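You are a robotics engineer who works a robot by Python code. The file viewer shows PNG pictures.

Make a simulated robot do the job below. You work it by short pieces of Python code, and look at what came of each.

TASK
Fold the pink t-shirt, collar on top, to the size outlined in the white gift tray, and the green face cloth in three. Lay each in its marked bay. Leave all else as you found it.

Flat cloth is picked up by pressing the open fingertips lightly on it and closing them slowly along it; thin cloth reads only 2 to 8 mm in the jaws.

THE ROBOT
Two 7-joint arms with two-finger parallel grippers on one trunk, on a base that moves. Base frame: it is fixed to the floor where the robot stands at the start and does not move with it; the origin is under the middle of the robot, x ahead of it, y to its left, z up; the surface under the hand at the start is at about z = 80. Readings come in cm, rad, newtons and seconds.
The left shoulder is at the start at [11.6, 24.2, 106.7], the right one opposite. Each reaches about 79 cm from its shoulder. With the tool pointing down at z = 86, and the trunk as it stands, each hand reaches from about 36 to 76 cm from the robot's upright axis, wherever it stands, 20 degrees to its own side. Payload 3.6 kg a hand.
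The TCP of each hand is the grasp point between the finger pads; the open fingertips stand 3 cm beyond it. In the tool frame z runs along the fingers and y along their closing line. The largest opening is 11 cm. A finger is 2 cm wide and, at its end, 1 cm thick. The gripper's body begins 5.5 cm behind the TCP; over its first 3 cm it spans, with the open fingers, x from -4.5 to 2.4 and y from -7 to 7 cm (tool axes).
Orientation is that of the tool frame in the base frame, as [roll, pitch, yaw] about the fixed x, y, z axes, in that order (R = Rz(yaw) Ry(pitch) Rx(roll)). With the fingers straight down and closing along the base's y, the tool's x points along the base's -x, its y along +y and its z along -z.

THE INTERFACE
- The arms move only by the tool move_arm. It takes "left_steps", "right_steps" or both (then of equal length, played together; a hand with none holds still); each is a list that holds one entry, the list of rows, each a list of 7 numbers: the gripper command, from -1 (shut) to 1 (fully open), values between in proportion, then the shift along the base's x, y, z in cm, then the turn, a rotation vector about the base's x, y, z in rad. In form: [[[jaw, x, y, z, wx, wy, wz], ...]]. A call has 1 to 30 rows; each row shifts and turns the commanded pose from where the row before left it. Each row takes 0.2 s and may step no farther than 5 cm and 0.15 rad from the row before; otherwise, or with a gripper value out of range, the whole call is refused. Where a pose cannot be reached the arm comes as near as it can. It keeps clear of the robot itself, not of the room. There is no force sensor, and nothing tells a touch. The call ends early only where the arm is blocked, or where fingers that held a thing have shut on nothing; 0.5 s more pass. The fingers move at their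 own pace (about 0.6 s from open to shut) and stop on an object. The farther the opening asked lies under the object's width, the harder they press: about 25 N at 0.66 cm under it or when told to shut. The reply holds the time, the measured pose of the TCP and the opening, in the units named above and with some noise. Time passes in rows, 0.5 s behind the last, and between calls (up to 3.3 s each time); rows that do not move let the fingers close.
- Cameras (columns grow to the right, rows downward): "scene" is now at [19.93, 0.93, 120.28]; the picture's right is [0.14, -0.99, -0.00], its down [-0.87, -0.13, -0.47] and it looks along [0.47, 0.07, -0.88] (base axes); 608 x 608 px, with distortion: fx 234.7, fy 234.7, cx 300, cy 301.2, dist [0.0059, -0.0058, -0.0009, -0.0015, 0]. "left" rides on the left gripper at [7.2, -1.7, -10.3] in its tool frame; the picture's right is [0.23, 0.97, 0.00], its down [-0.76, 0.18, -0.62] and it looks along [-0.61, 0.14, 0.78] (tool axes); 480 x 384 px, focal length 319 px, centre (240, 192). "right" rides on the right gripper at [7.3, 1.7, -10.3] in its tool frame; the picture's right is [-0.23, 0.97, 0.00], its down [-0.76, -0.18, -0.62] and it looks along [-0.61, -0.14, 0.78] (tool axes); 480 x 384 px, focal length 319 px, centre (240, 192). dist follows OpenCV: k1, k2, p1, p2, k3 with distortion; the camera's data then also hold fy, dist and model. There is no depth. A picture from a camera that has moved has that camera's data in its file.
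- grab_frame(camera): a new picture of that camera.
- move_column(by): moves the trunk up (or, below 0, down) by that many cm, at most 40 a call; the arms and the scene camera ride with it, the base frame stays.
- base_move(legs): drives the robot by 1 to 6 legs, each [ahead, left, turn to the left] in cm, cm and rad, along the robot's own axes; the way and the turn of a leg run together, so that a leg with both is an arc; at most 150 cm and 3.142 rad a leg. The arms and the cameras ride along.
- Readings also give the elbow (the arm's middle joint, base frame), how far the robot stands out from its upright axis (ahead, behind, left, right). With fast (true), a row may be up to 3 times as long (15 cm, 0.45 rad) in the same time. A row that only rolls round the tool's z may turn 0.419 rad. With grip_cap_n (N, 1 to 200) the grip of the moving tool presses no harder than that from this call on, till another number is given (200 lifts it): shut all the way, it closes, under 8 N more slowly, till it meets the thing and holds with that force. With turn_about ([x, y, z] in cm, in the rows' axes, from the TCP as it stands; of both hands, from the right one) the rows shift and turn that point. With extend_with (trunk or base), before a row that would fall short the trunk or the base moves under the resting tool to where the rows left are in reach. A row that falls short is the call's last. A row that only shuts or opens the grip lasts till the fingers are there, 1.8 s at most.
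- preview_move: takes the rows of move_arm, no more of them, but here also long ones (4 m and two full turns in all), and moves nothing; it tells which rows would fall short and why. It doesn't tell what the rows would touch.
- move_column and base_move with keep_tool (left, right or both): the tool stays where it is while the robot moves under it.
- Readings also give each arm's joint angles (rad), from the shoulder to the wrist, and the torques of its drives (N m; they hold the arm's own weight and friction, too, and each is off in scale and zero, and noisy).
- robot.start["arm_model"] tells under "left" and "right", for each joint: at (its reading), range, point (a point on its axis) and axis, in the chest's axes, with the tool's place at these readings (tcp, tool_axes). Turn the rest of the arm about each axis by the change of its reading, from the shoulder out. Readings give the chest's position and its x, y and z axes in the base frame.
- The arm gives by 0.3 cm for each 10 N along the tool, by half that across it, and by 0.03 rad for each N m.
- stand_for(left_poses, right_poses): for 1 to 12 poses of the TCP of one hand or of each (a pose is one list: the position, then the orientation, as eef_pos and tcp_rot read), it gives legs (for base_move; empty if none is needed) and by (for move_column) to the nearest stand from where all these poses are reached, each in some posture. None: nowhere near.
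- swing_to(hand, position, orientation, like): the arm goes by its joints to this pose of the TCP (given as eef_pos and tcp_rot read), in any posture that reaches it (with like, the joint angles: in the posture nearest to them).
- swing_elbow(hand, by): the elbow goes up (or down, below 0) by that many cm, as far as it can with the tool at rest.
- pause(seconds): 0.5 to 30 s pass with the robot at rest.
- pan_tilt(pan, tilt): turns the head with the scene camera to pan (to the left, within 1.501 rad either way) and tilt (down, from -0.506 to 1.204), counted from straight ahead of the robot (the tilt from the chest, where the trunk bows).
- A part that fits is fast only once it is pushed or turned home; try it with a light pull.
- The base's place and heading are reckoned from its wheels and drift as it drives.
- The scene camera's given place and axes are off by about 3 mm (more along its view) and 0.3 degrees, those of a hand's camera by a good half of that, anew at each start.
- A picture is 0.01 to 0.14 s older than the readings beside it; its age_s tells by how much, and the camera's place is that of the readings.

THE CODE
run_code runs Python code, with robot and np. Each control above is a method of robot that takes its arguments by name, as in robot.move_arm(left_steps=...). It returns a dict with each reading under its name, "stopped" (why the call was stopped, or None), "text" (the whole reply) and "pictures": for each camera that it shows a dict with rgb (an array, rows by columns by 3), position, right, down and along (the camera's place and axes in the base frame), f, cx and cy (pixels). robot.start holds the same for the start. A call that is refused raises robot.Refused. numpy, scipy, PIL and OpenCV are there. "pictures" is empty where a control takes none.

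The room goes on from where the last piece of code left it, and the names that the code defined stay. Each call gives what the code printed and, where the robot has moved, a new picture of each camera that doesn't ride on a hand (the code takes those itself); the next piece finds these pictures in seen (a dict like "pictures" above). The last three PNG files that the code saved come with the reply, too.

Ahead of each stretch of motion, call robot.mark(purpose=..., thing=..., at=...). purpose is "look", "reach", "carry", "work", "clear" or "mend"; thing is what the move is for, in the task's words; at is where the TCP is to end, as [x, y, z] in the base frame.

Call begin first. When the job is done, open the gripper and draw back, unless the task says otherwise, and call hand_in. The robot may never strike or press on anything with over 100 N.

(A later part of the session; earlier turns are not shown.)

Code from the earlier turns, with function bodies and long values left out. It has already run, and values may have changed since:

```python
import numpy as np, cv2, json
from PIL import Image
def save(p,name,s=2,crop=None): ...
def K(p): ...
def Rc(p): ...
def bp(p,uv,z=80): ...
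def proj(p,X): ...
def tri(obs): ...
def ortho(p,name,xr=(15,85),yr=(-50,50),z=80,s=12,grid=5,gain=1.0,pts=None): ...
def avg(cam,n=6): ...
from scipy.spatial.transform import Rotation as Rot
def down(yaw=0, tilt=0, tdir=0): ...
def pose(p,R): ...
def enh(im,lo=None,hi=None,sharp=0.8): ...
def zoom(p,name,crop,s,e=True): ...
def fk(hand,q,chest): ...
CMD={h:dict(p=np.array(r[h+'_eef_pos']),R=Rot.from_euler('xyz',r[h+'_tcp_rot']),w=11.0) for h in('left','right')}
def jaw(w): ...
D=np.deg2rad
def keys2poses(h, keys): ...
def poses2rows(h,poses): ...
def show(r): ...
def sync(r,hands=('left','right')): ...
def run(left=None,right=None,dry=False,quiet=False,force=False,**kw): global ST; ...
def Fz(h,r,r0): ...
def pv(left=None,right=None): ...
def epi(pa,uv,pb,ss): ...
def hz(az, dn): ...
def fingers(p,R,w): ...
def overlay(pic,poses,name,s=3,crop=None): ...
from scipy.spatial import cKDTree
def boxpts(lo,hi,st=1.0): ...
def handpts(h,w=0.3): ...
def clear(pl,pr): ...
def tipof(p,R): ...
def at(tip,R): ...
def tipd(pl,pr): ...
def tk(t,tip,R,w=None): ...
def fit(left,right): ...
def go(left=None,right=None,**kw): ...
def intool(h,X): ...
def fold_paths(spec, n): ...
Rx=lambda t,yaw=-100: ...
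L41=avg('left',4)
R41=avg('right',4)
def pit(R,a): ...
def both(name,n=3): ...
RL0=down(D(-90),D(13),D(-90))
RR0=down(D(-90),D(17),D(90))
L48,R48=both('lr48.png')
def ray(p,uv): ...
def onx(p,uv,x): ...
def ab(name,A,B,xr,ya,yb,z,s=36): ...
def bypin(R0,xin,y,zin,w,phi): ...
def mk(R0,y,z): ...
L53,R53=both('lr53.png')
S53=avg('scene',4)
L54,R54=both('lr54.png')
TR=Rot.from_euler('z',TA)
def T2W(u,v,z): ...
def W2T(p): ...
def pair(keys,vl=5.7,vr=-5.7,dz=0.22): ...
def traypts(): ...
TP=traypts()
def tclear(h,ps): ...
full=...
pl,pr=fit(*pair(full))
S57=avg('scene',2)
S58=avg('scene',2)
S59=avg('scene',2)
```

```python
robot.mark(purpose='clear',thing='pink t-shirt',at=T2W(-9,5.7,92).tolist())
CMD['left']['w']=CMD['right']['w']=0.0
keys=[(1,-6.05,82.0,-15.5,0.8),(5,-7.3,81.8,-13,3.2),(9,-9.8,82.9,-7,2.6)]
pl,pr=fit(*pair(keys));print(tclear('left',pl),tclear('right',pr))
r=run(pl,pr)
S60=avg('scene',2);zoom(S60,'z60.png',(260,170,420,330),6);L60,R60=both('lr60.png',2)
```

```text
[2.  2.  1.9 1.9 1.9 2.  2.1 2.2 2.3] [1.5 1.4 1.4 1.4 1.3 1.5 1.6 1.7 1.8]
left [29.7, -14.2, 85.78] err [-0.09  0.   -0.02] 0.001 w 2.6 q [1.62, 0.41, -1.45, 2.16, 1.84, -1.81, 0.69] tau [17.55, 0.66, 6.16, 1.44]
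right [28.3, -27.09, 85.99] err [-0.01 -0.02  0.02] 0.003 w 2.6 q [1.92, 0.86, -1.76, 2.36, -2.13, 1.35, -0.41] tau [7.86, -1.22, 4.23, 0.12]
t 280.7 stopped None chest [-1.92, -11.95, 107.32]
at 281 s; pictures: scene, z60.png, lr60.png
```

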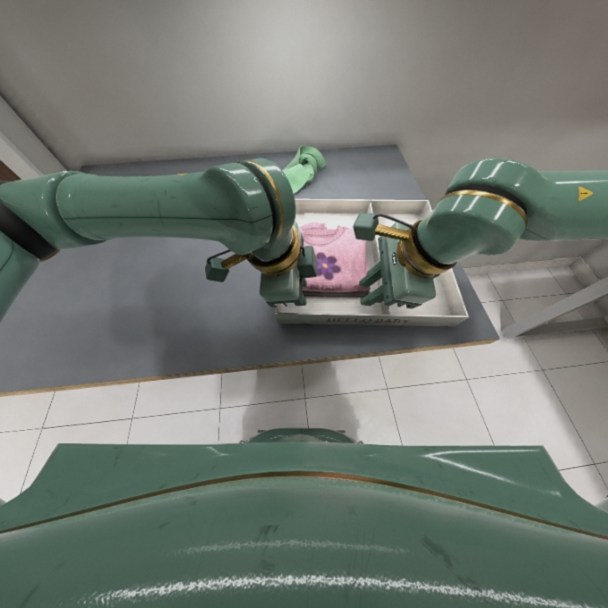

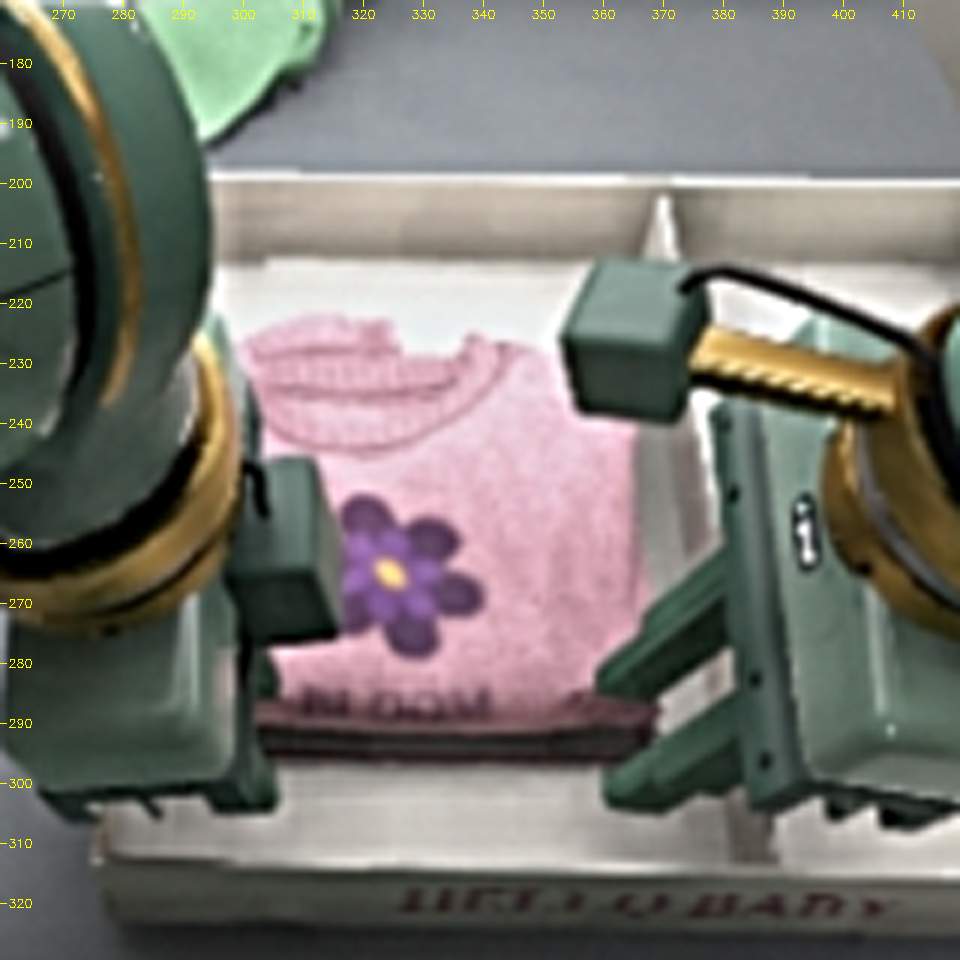

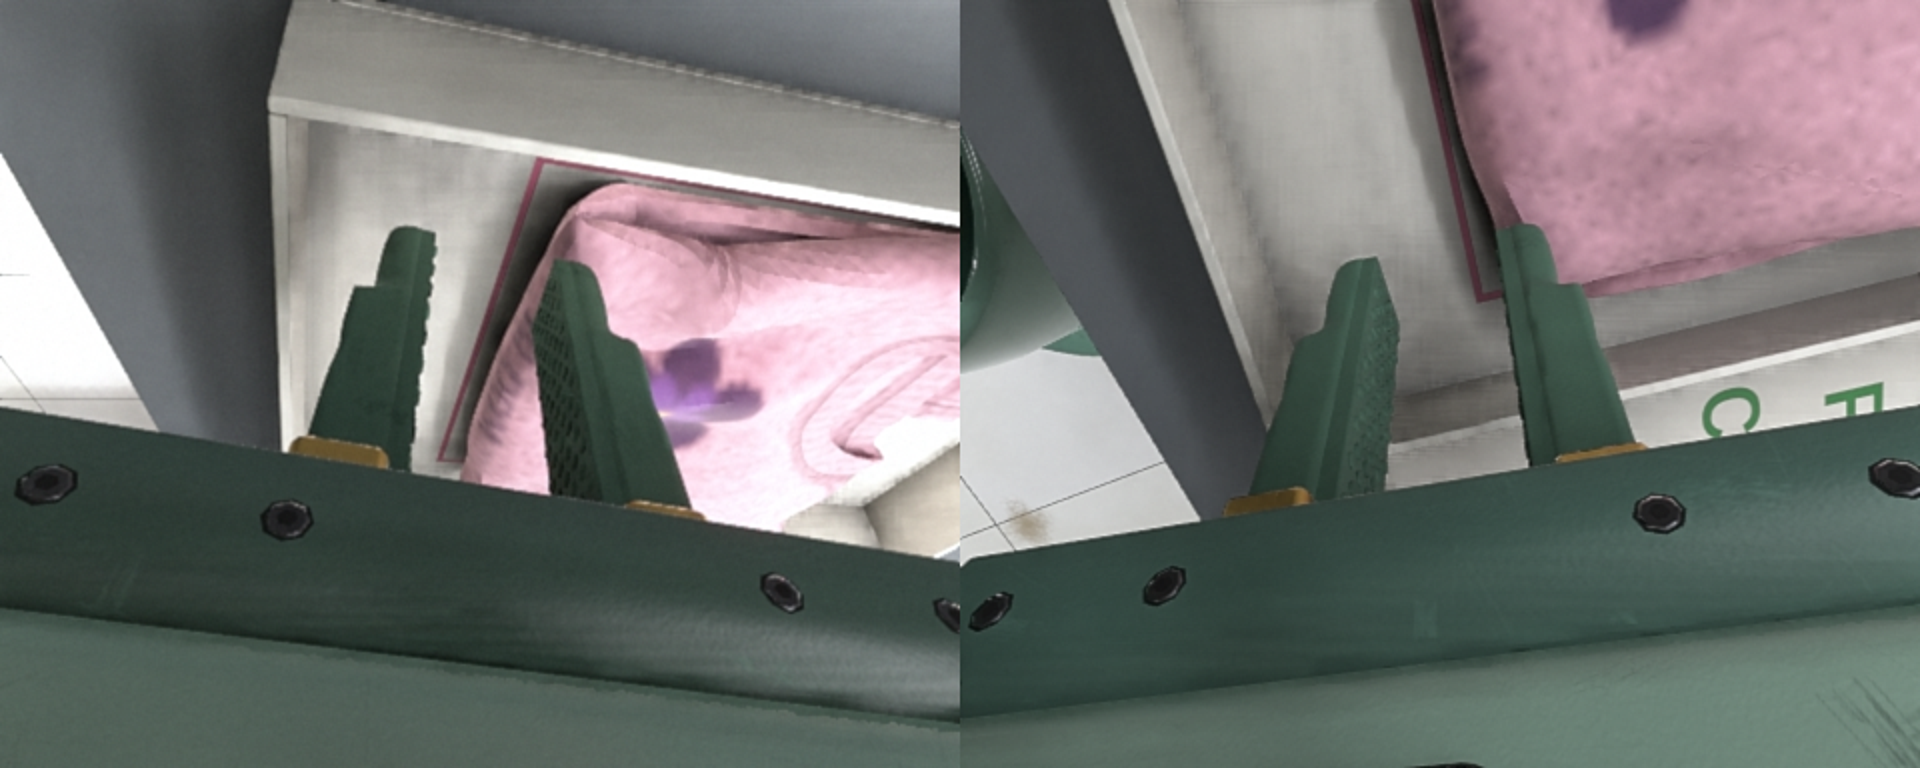

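```python
kl=[tk(3,T2W(-9.8,6.2,87.5),TR*pit(RL0,-7)),tk(9,T2W(-3,17,94),TR*down(D(-80),D(15),D(-60)),3)]
kr=[tk(3,T2W(-9.8,-6.2,87.7),TR*pit(RR0,-7)),tk(9,T2W(0,-14,94),TR*down(D(-60),D(15),D(50)),3)]
r=go(kl,kr)
S61=avg('scene',8);zoom(S61,'z61.png',(230,135,480,335),4);L61,R61=both('lr61.png',2)
ortho(S61,'o61.png',(24,54),(-36,-8),82,30,2)
```

```text
left [37.78, -3.67, 96.96] err [-0.04  0.09  0.06] 0.004 w 2.88 q [1.85, 0.73, -1.29, 2.05, 2.26, -1.9, 0.53] tau [19.14, -0.58, 6.01, 0.29]
right [37.01, -36.2, 96.97] err [ 0.03 -0.06  0.07] 0.001 w 2.92 q [2.21, 0.94, -1.73, 2.02, -1.85, 1.61, -1.49] tau [8.86, -2.56, 4.63, -1.16]
t 283.0 stopped None chest [-1.88, -11.96, 107.21]
at 283 s; pictures: scene, z61.png, lr61.png, o61.png
```

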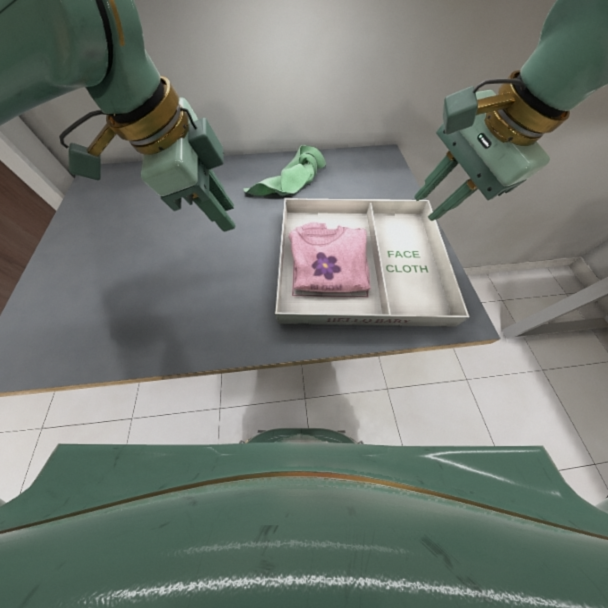

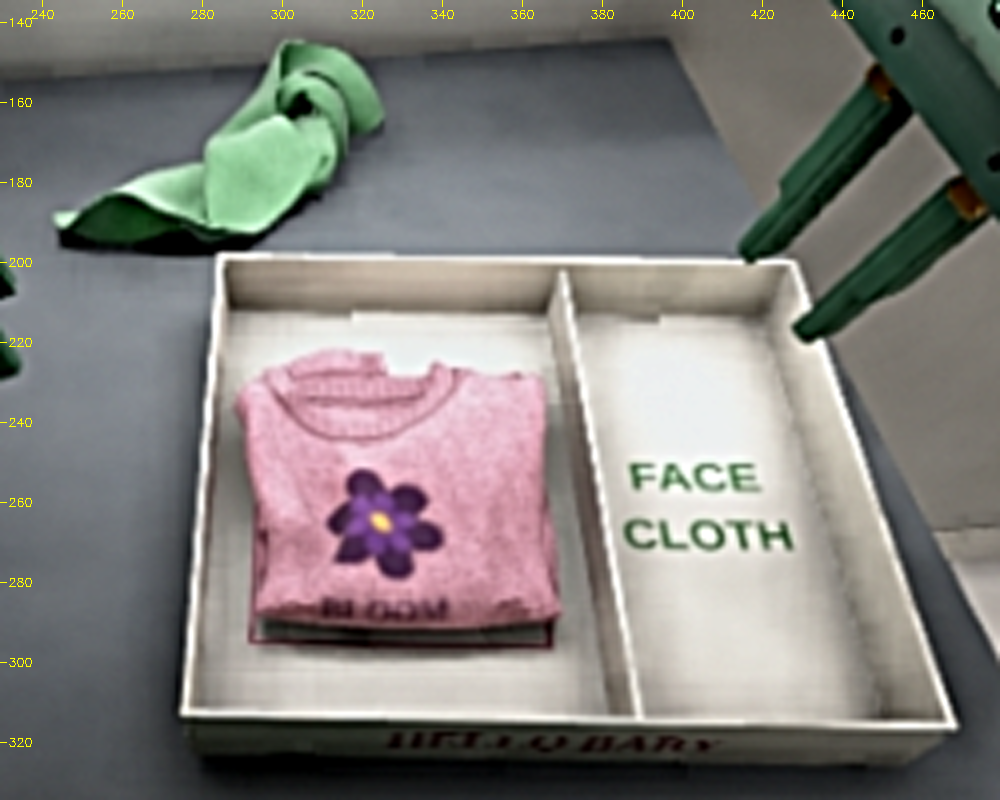

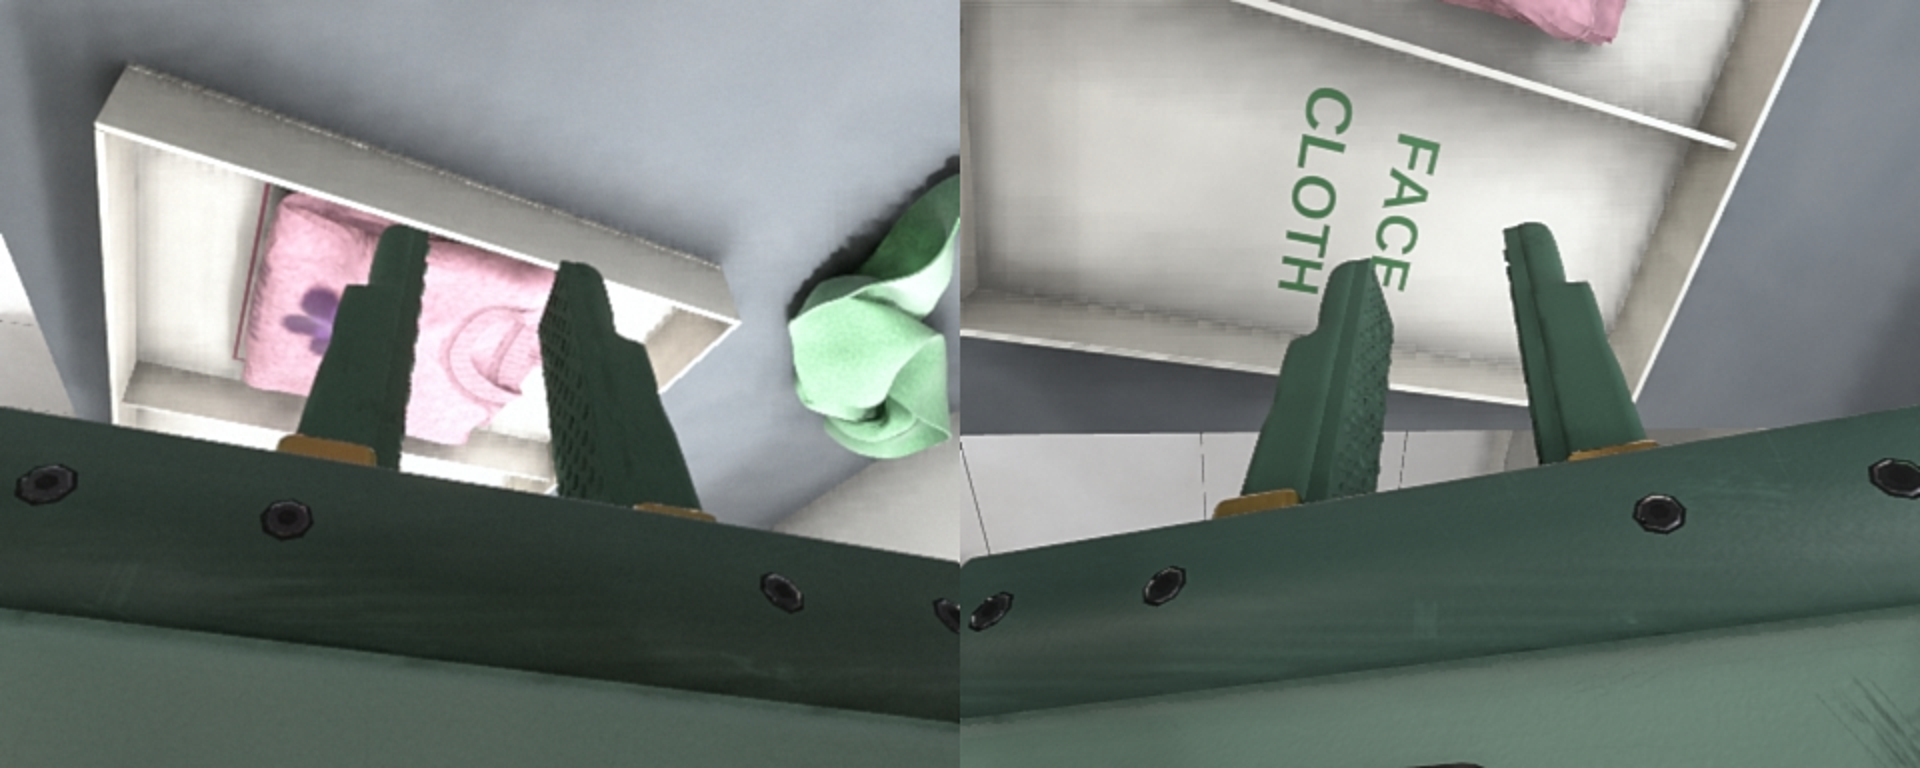

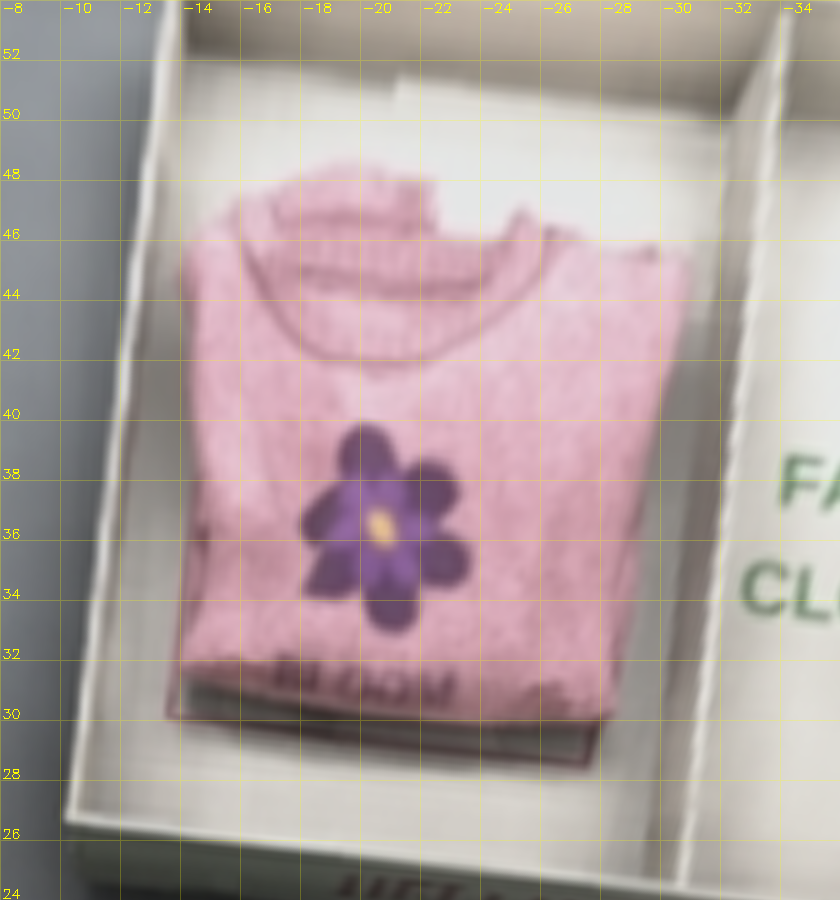

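```python
robot.mark(purpose='reach',thing='green face cloth',at=[62,-6,85])
r=robot.base_move(legs=[[7.4,17.4,0.101]]);sync(r);ST=r
print(r['stopped'],r['robot x, y, heading']);show(r)
S62=avg('scene',8);zoom(S62,'z62.png',(325,150,445,235),9);L62,R62=both('lr62.png',2)
ortho(S62,'o62.png',(20,80),(-50,10),81,16,5)
```

```text
None [-3.11, 6.23, -0.0]
left [44.92, 18.01, 96.94] err [0. 0. 0.] 0.0 w 2.88 q [1.85, 0.73, -1.29, 2.05, 2.26, -1.91, 0.53] tau [18.84, 0.44, 6.23, 0.37]
right [47.3, -14.38, 96.92] err [0. 0. 0.] 0.0 w 2.92 q [2.21, 0.94, -1.73, 2.02, -1.85, 1.61, -1.49] tau [8.82, -3.01, 4.76, -1.25]
t 285.1 stopped None chest [6.25, 5.92, 107.21]
at 285 s; pictures: scene, z62.png, lr62.png, o62.png
```

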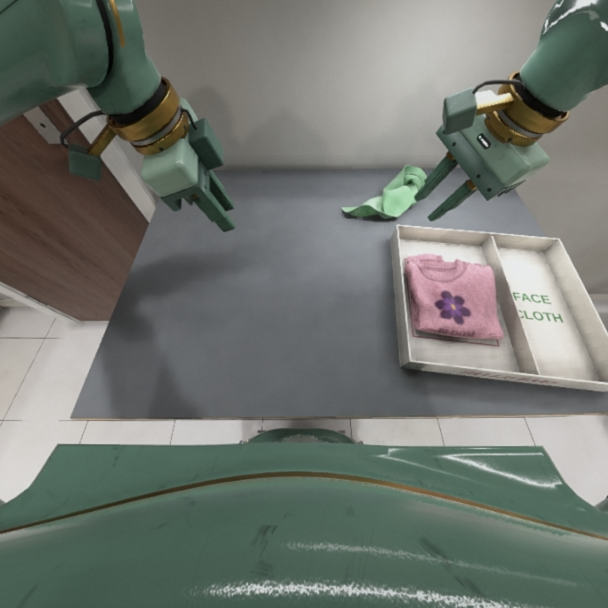

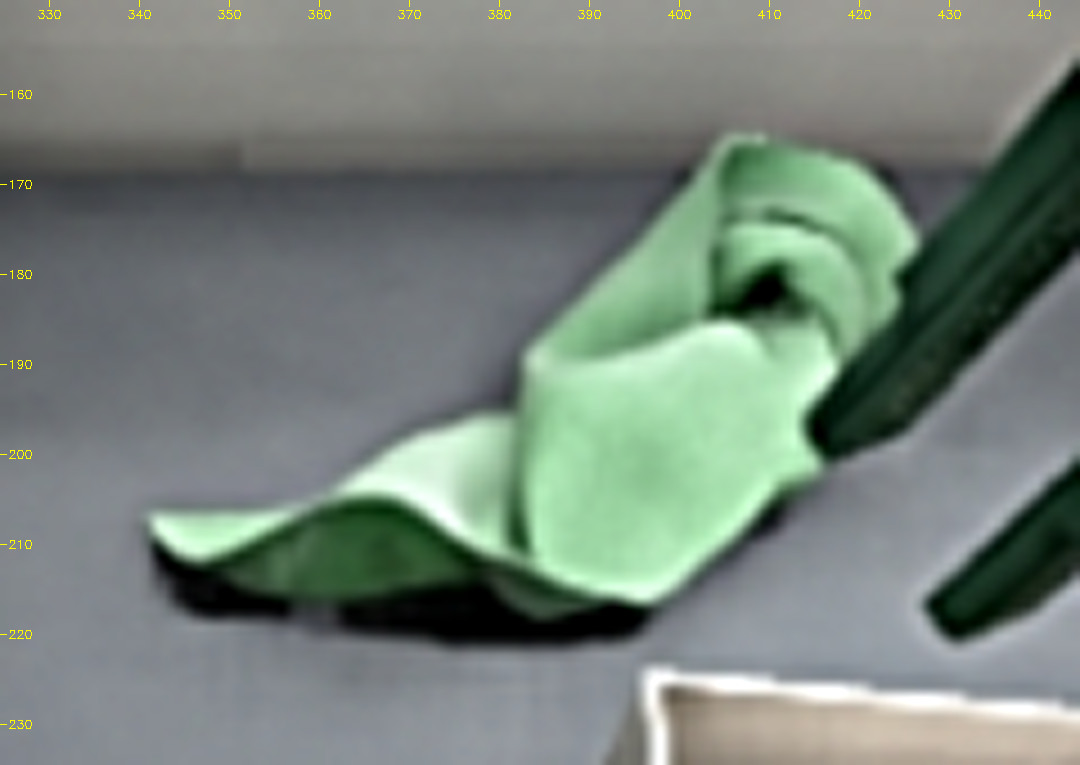

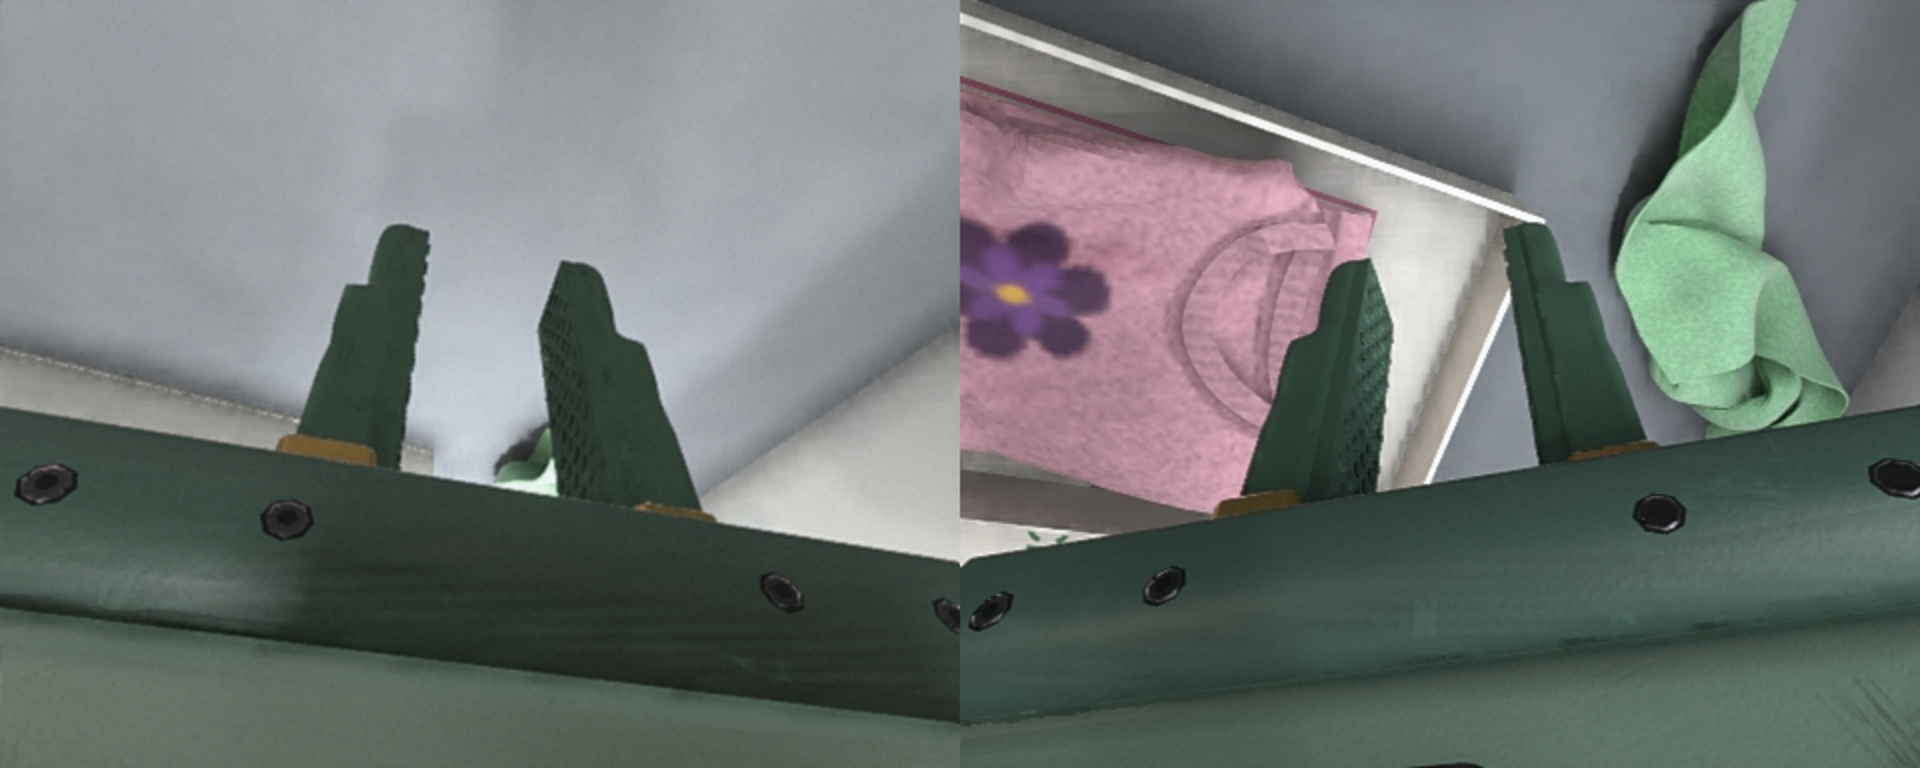

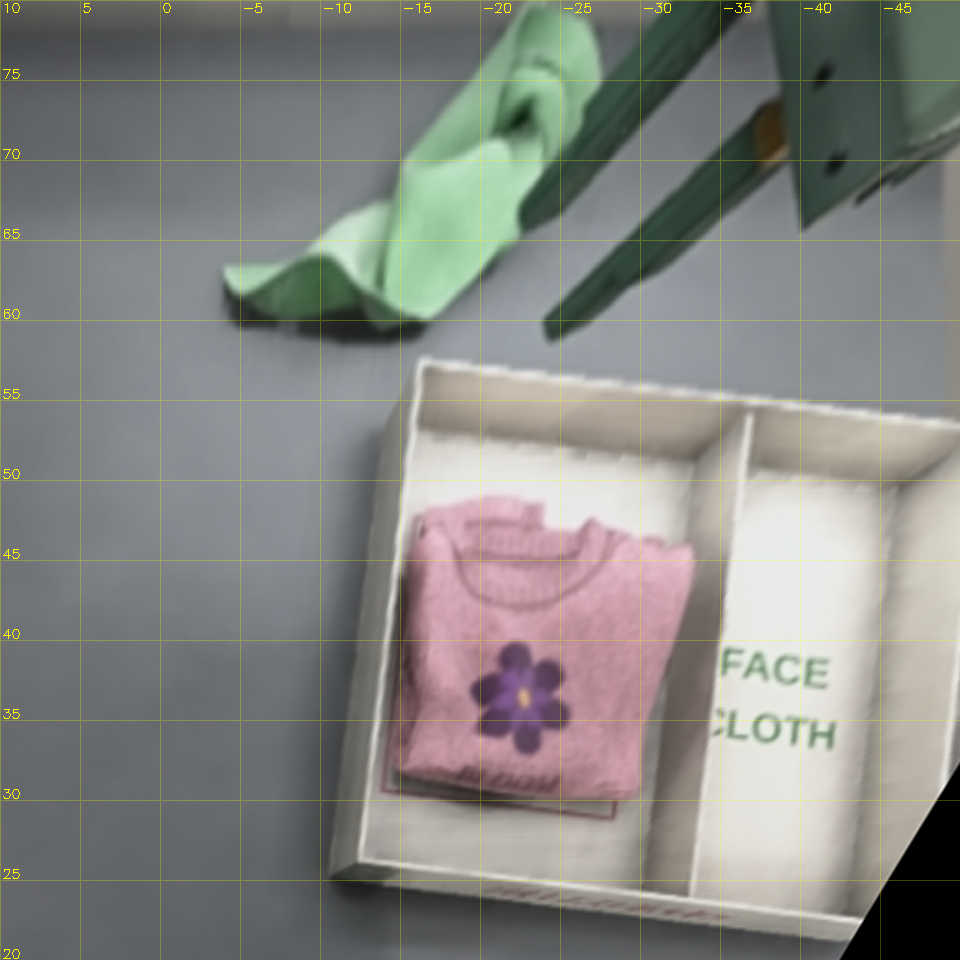

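```python
X,e=tri([(L41,(454,205)),(R53,(449.5,168)),(S53,(371.5,206)),(R48,(336,177)),(L48,(249,227))]);print(X,e)
print(bp(S62,(341,207),X[2]))
ims=[]
for p,c in[(L41,(385,185,480,280)),(R53,(400,150,480,230)),(R48,(295,160,375,240)),(R41,(200,140,320,260)),(R62,(320,0,440,120)),(R54,(270,130,380,240))]:
    ims.append(cv2.resize(np.ascontiguousarray(p['rgb'][c[1]:c[3],c[0]:c[2]]),(480,480),interpolation=cv2.INTER_CUBIC))
Image.fromarray(np.vstack([np.hstack(ims[:3]),np.hstack(ims[3:])])).save('g.png')
```

```text
[64.662614   -4.02087069 79.81391729] [0.09, 0.4, 0.55, 0.22, 0.24]
[64.65221289 -4.24761175 79.81391729]
at 285 s; pictures: g.png
```

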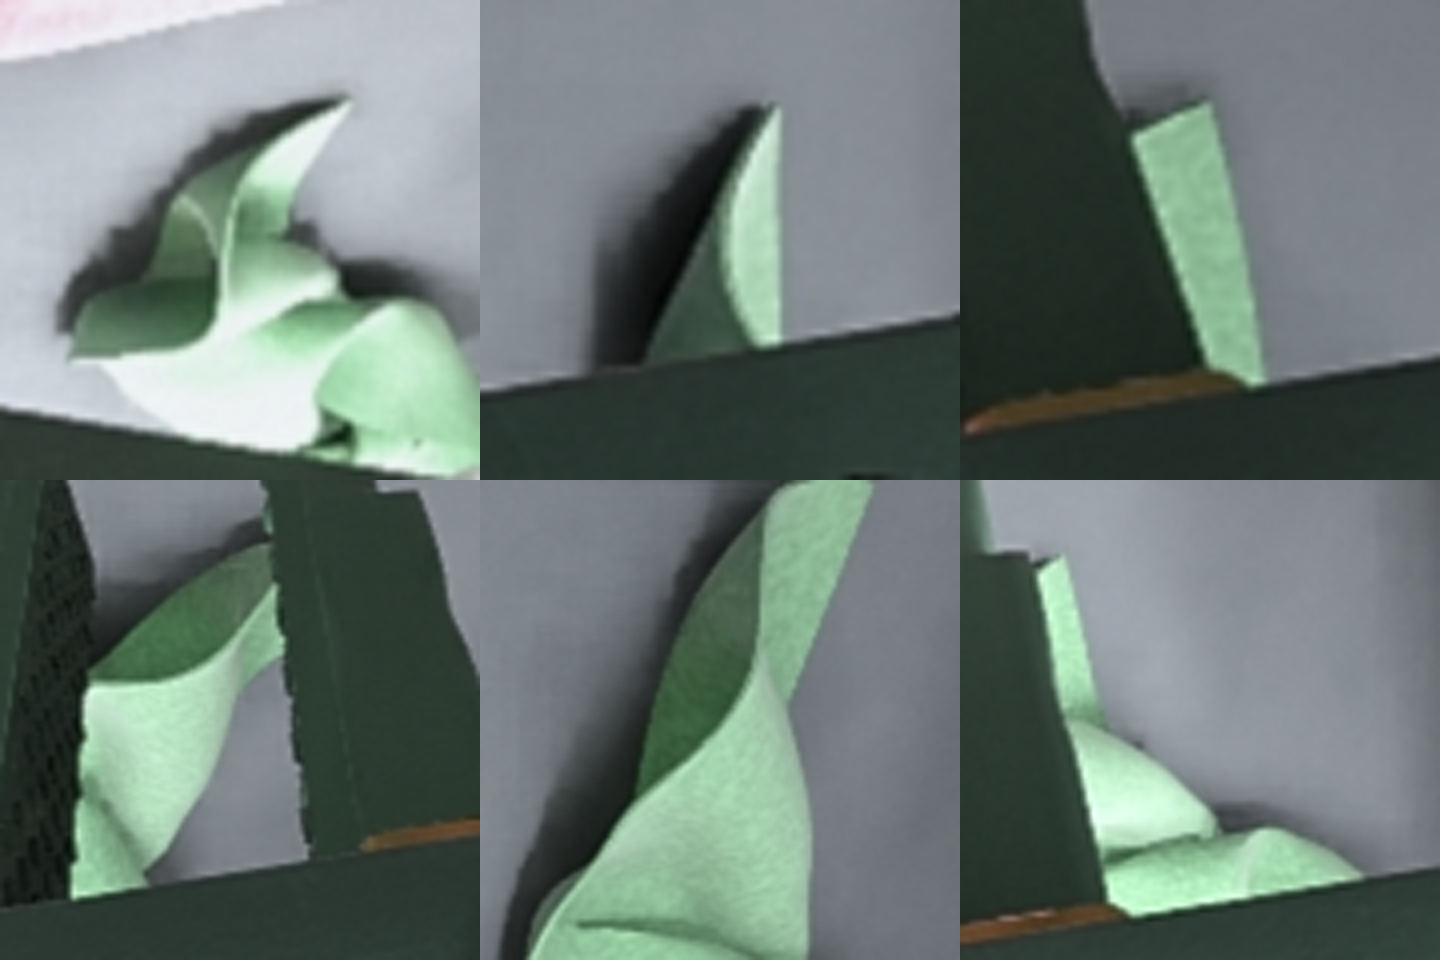

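```python
RG=down(D(0),D(8),D(0))
robot.mark(purpose='reach',thing='green face cloth',at=at((63.6,-5,80.2),RG).tolist())
r=go(None,[tk(6,(59,-7,89),down(D(-20),D(10),D(20))),tk(11,(63.5,-4.8,84),RG,3.2)])
r0=r
R63=avg('right',4);save(R63,'r63.png',2);ortho(R63,'o63.png',(57,71),(-14,2),80.2,55,1)
```

```text
left [44.94, 18.02, 96.93] err [ 0.02  0.01 -0.01] 0.0 w 2.88 q [1.85, 0.73, -1.29, 2.05, 2.26, -1.91, 0.53] tau [18.01, 0.44, 6.2, 0.5]
right [63.08, -4.79, 86.9] err [-0.    0.01 -0.07] 0.005 w 3.2 q [2.0, 0.26, -1.92, 1.12, -1.84, 1.51, -2.75] tau [13.61, -0.5, 4.19, -1.68]
t 287.8 stopped None chest [6.27, 5.94, 107.21]
at 288 s; pictures: scene, r63.png, o63.png
```

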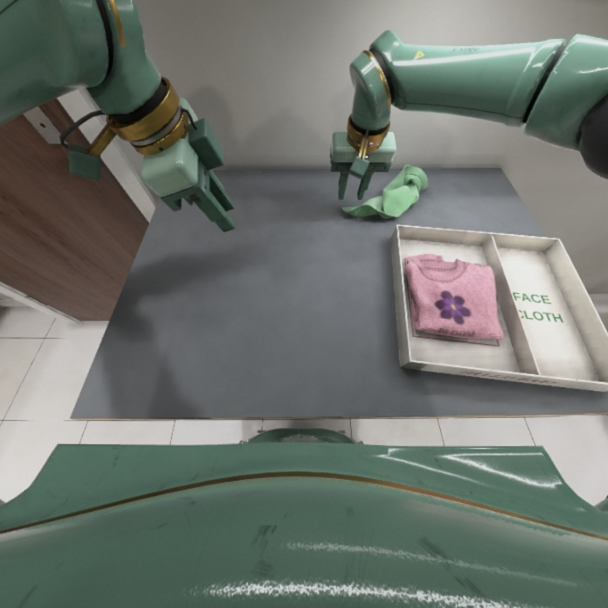

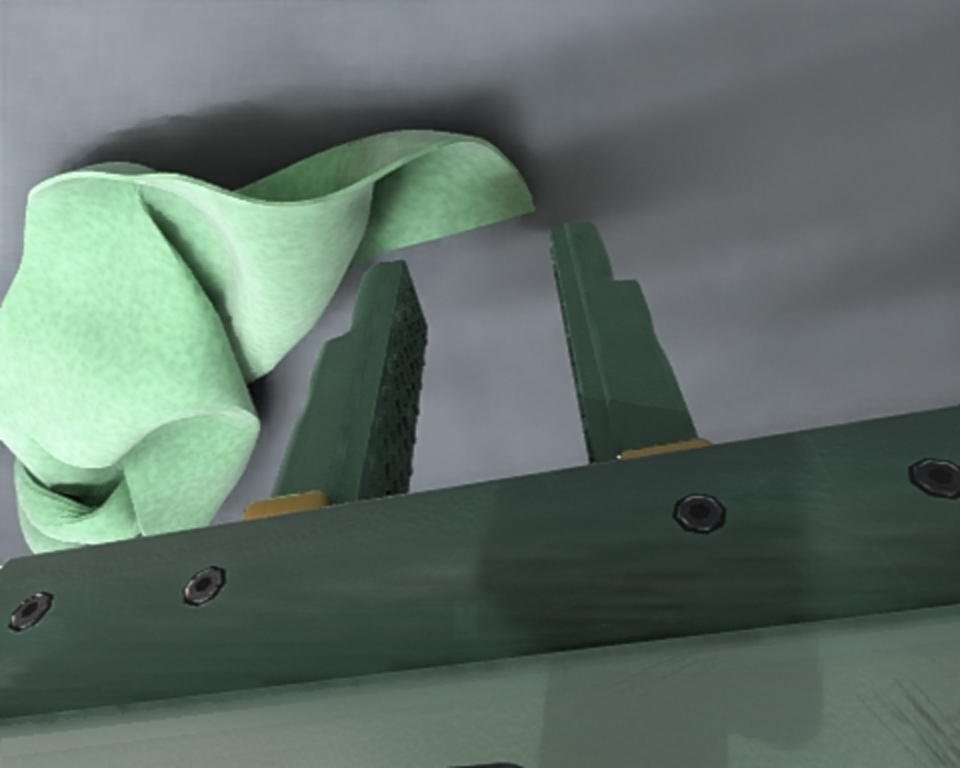

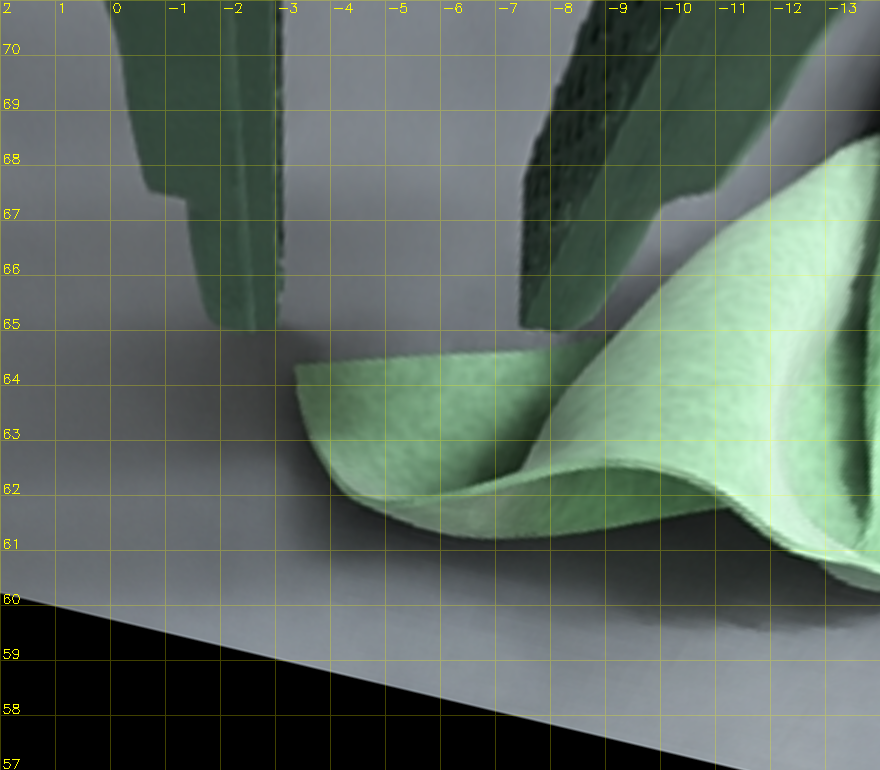

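```python
RG=Rot.from_rotvec([D(-3),0,0])*down(D(0),D(8),D(0));print(RG.apply([0,0,1]))
r=go(None,[tk(2,(63.4,-4.45,81.6),RG,3.1),tk(4,(63.35,-4.45,80.05),RG,3.1)])
print(Fz('right',r,r0))
R64=avg('right',2);save(R64,'r64.png',2)
```

```text
[ 0.1391731  -0.05182663 -0.98891094]
left [44.9, 18.04, 96.94] err [-0.02  0.03  0.  ] 0.002 w 2.88 q [1.85, 0.73, -1.29, 2.05, 2.26, -1.9, 0.53] tau [17.75, 0.2, 5.97, -0.15]
right [62.92, -4.3, 83.26] err [-0.01 -0.01  0.24] 0.005 w 3.2 q [1.95, 0.21, -1.95, 1.09, -1.88, 1.48, -2.71] tau [11.1, -0.12, 3.05, -0.53]
t 288.9 stopped None chest [6.22, 5.95, 107.22]
4.722563305912205
at 289 s; pictures: scene, r64.png
```

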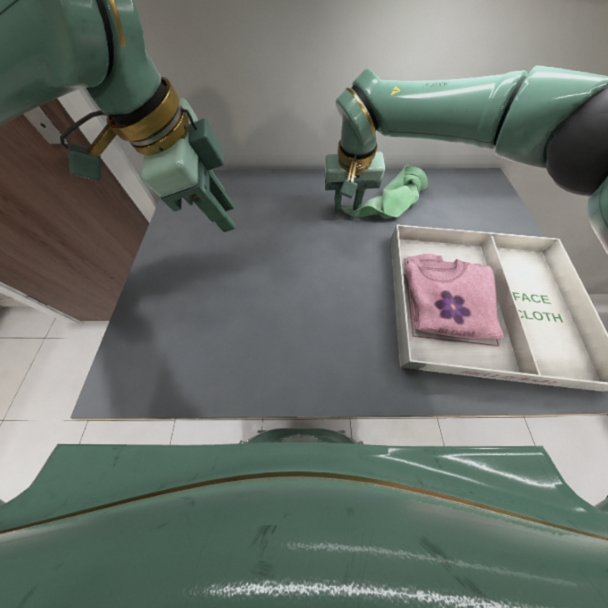

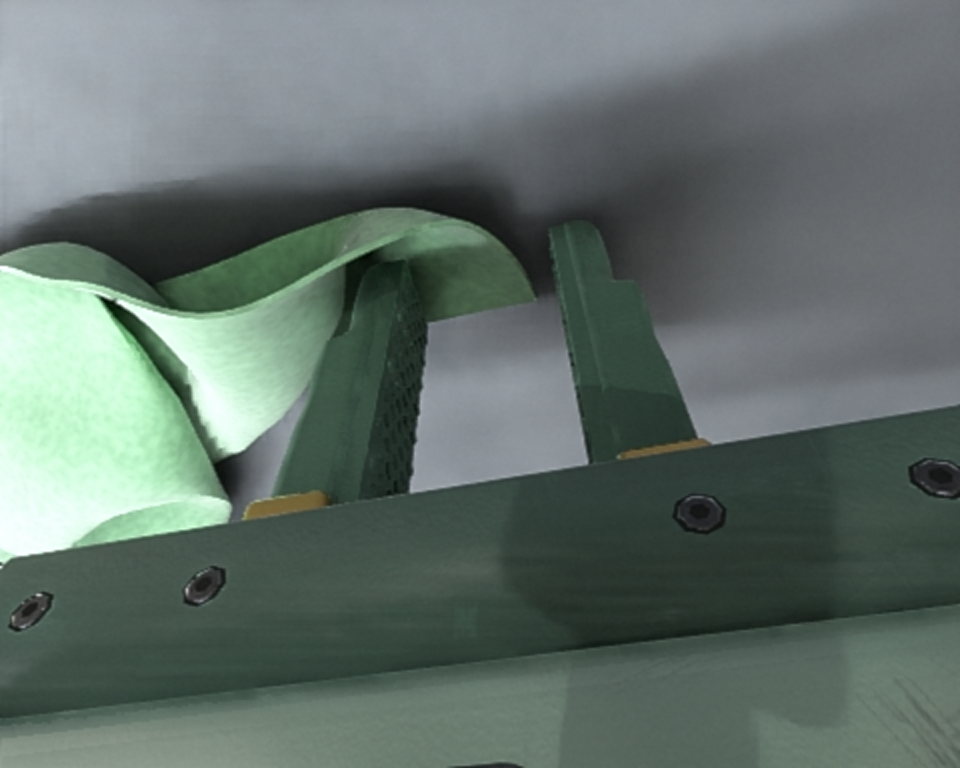

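```python
r=go(None,[tk(7,(63.35,-4.9,80.0),Rot.from_rotvec([D(-7),0,0])*RG,0),(8,None,None,0)])
print(Fz('right',r,r0))
R65=avg('right',2);save(R65,'r65.png',2)
```

```text
left [44.88, 18.12, 96.93] err [-0.04  0.11 -0.01] 0.0 w 2.88 q [1.85, 0.73, -1.29, 2.05, 2.26, -1.91, 0.53] tau [18.87, 0.34, 6.1, 0.31]
right [62.91, -4.13, 83.26] err [-0.02  0.25  0.33] 0.011 w 0.16 q [1.97, 0.13, -2.02, 1.03, -1.91, 1.55, -2.72] tau [9.84, 2.91, 0.98, -1.63]
t 290.8 stopped None chest [6.25, 6.04, 107.23]
7.424432411127371
at 291 s; pictures: scene, r65.png
```

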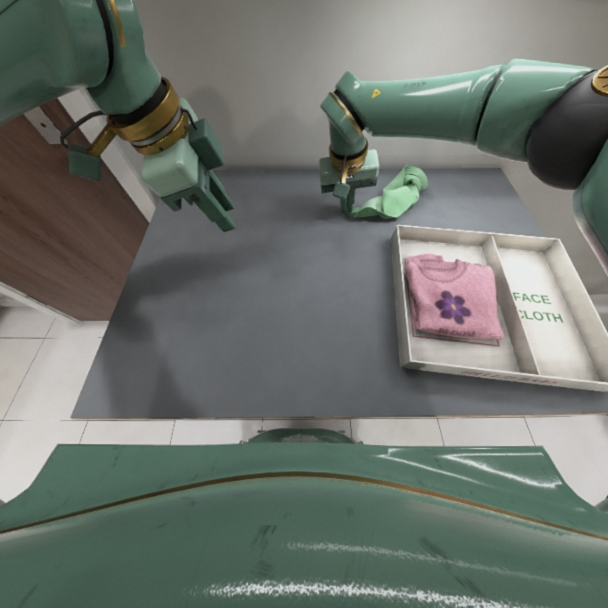

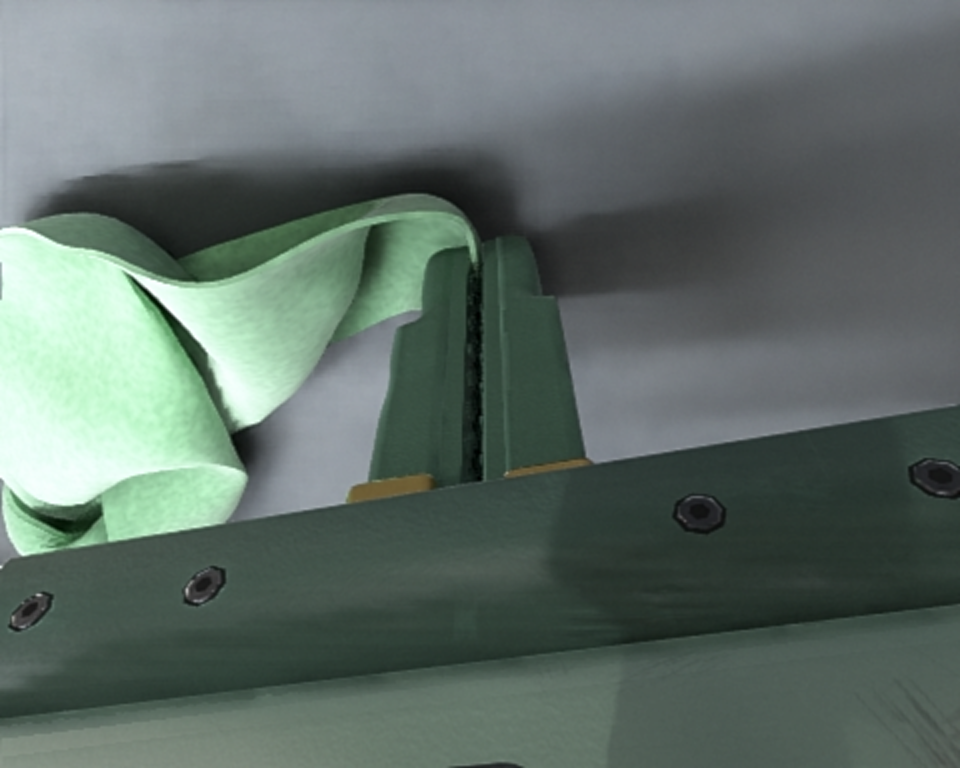

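```python
robot.mark(purpose='work',thing='green face cloth',at=[45,-2,116])
RH=pit(down(D(-90),D(8),D(90)),-35)
keys=[tk(4,(60.5,-1.5,84),down(D(-12),D(12),D(-20))),tk(10,(53,3,93),down(D(-45),D(20),D(0))),tk(16,(47.5,2,104),down(D(-75),D(30),D(5))),tk(22,(46,-1,114),RH)]
print(pv(None,keys))
r=go(None,keys)
S66=avg('scene',1);save(S66,'s66.png',2);L66,R66=both('lr66.png',1)
```

```text
every row is in reach
left [44.91, 18.05, 96.92] err [-0.01  0.04 -0.02] 0.0 w 2.88 q [1.85, 0.73, -1.29, 2.05, 2.26, -1.91, 0.53] tau [19.07, -0.21, 6.35, 0.41]
right [44.29, -1.4, 116.42] err [-0.01  0.02 -0.01] 0.005 w 0.16 q [2.52, 0.54, -1.45, 1.96, -2.04, 1.89, -0.74] tau [8.04, 0.02, 3.61, -3.38]
t 295.5 stopped None chest [6.29, 5.94, 107.23]
at 297 s; pictures: scene, s66.png, lr66.png
```

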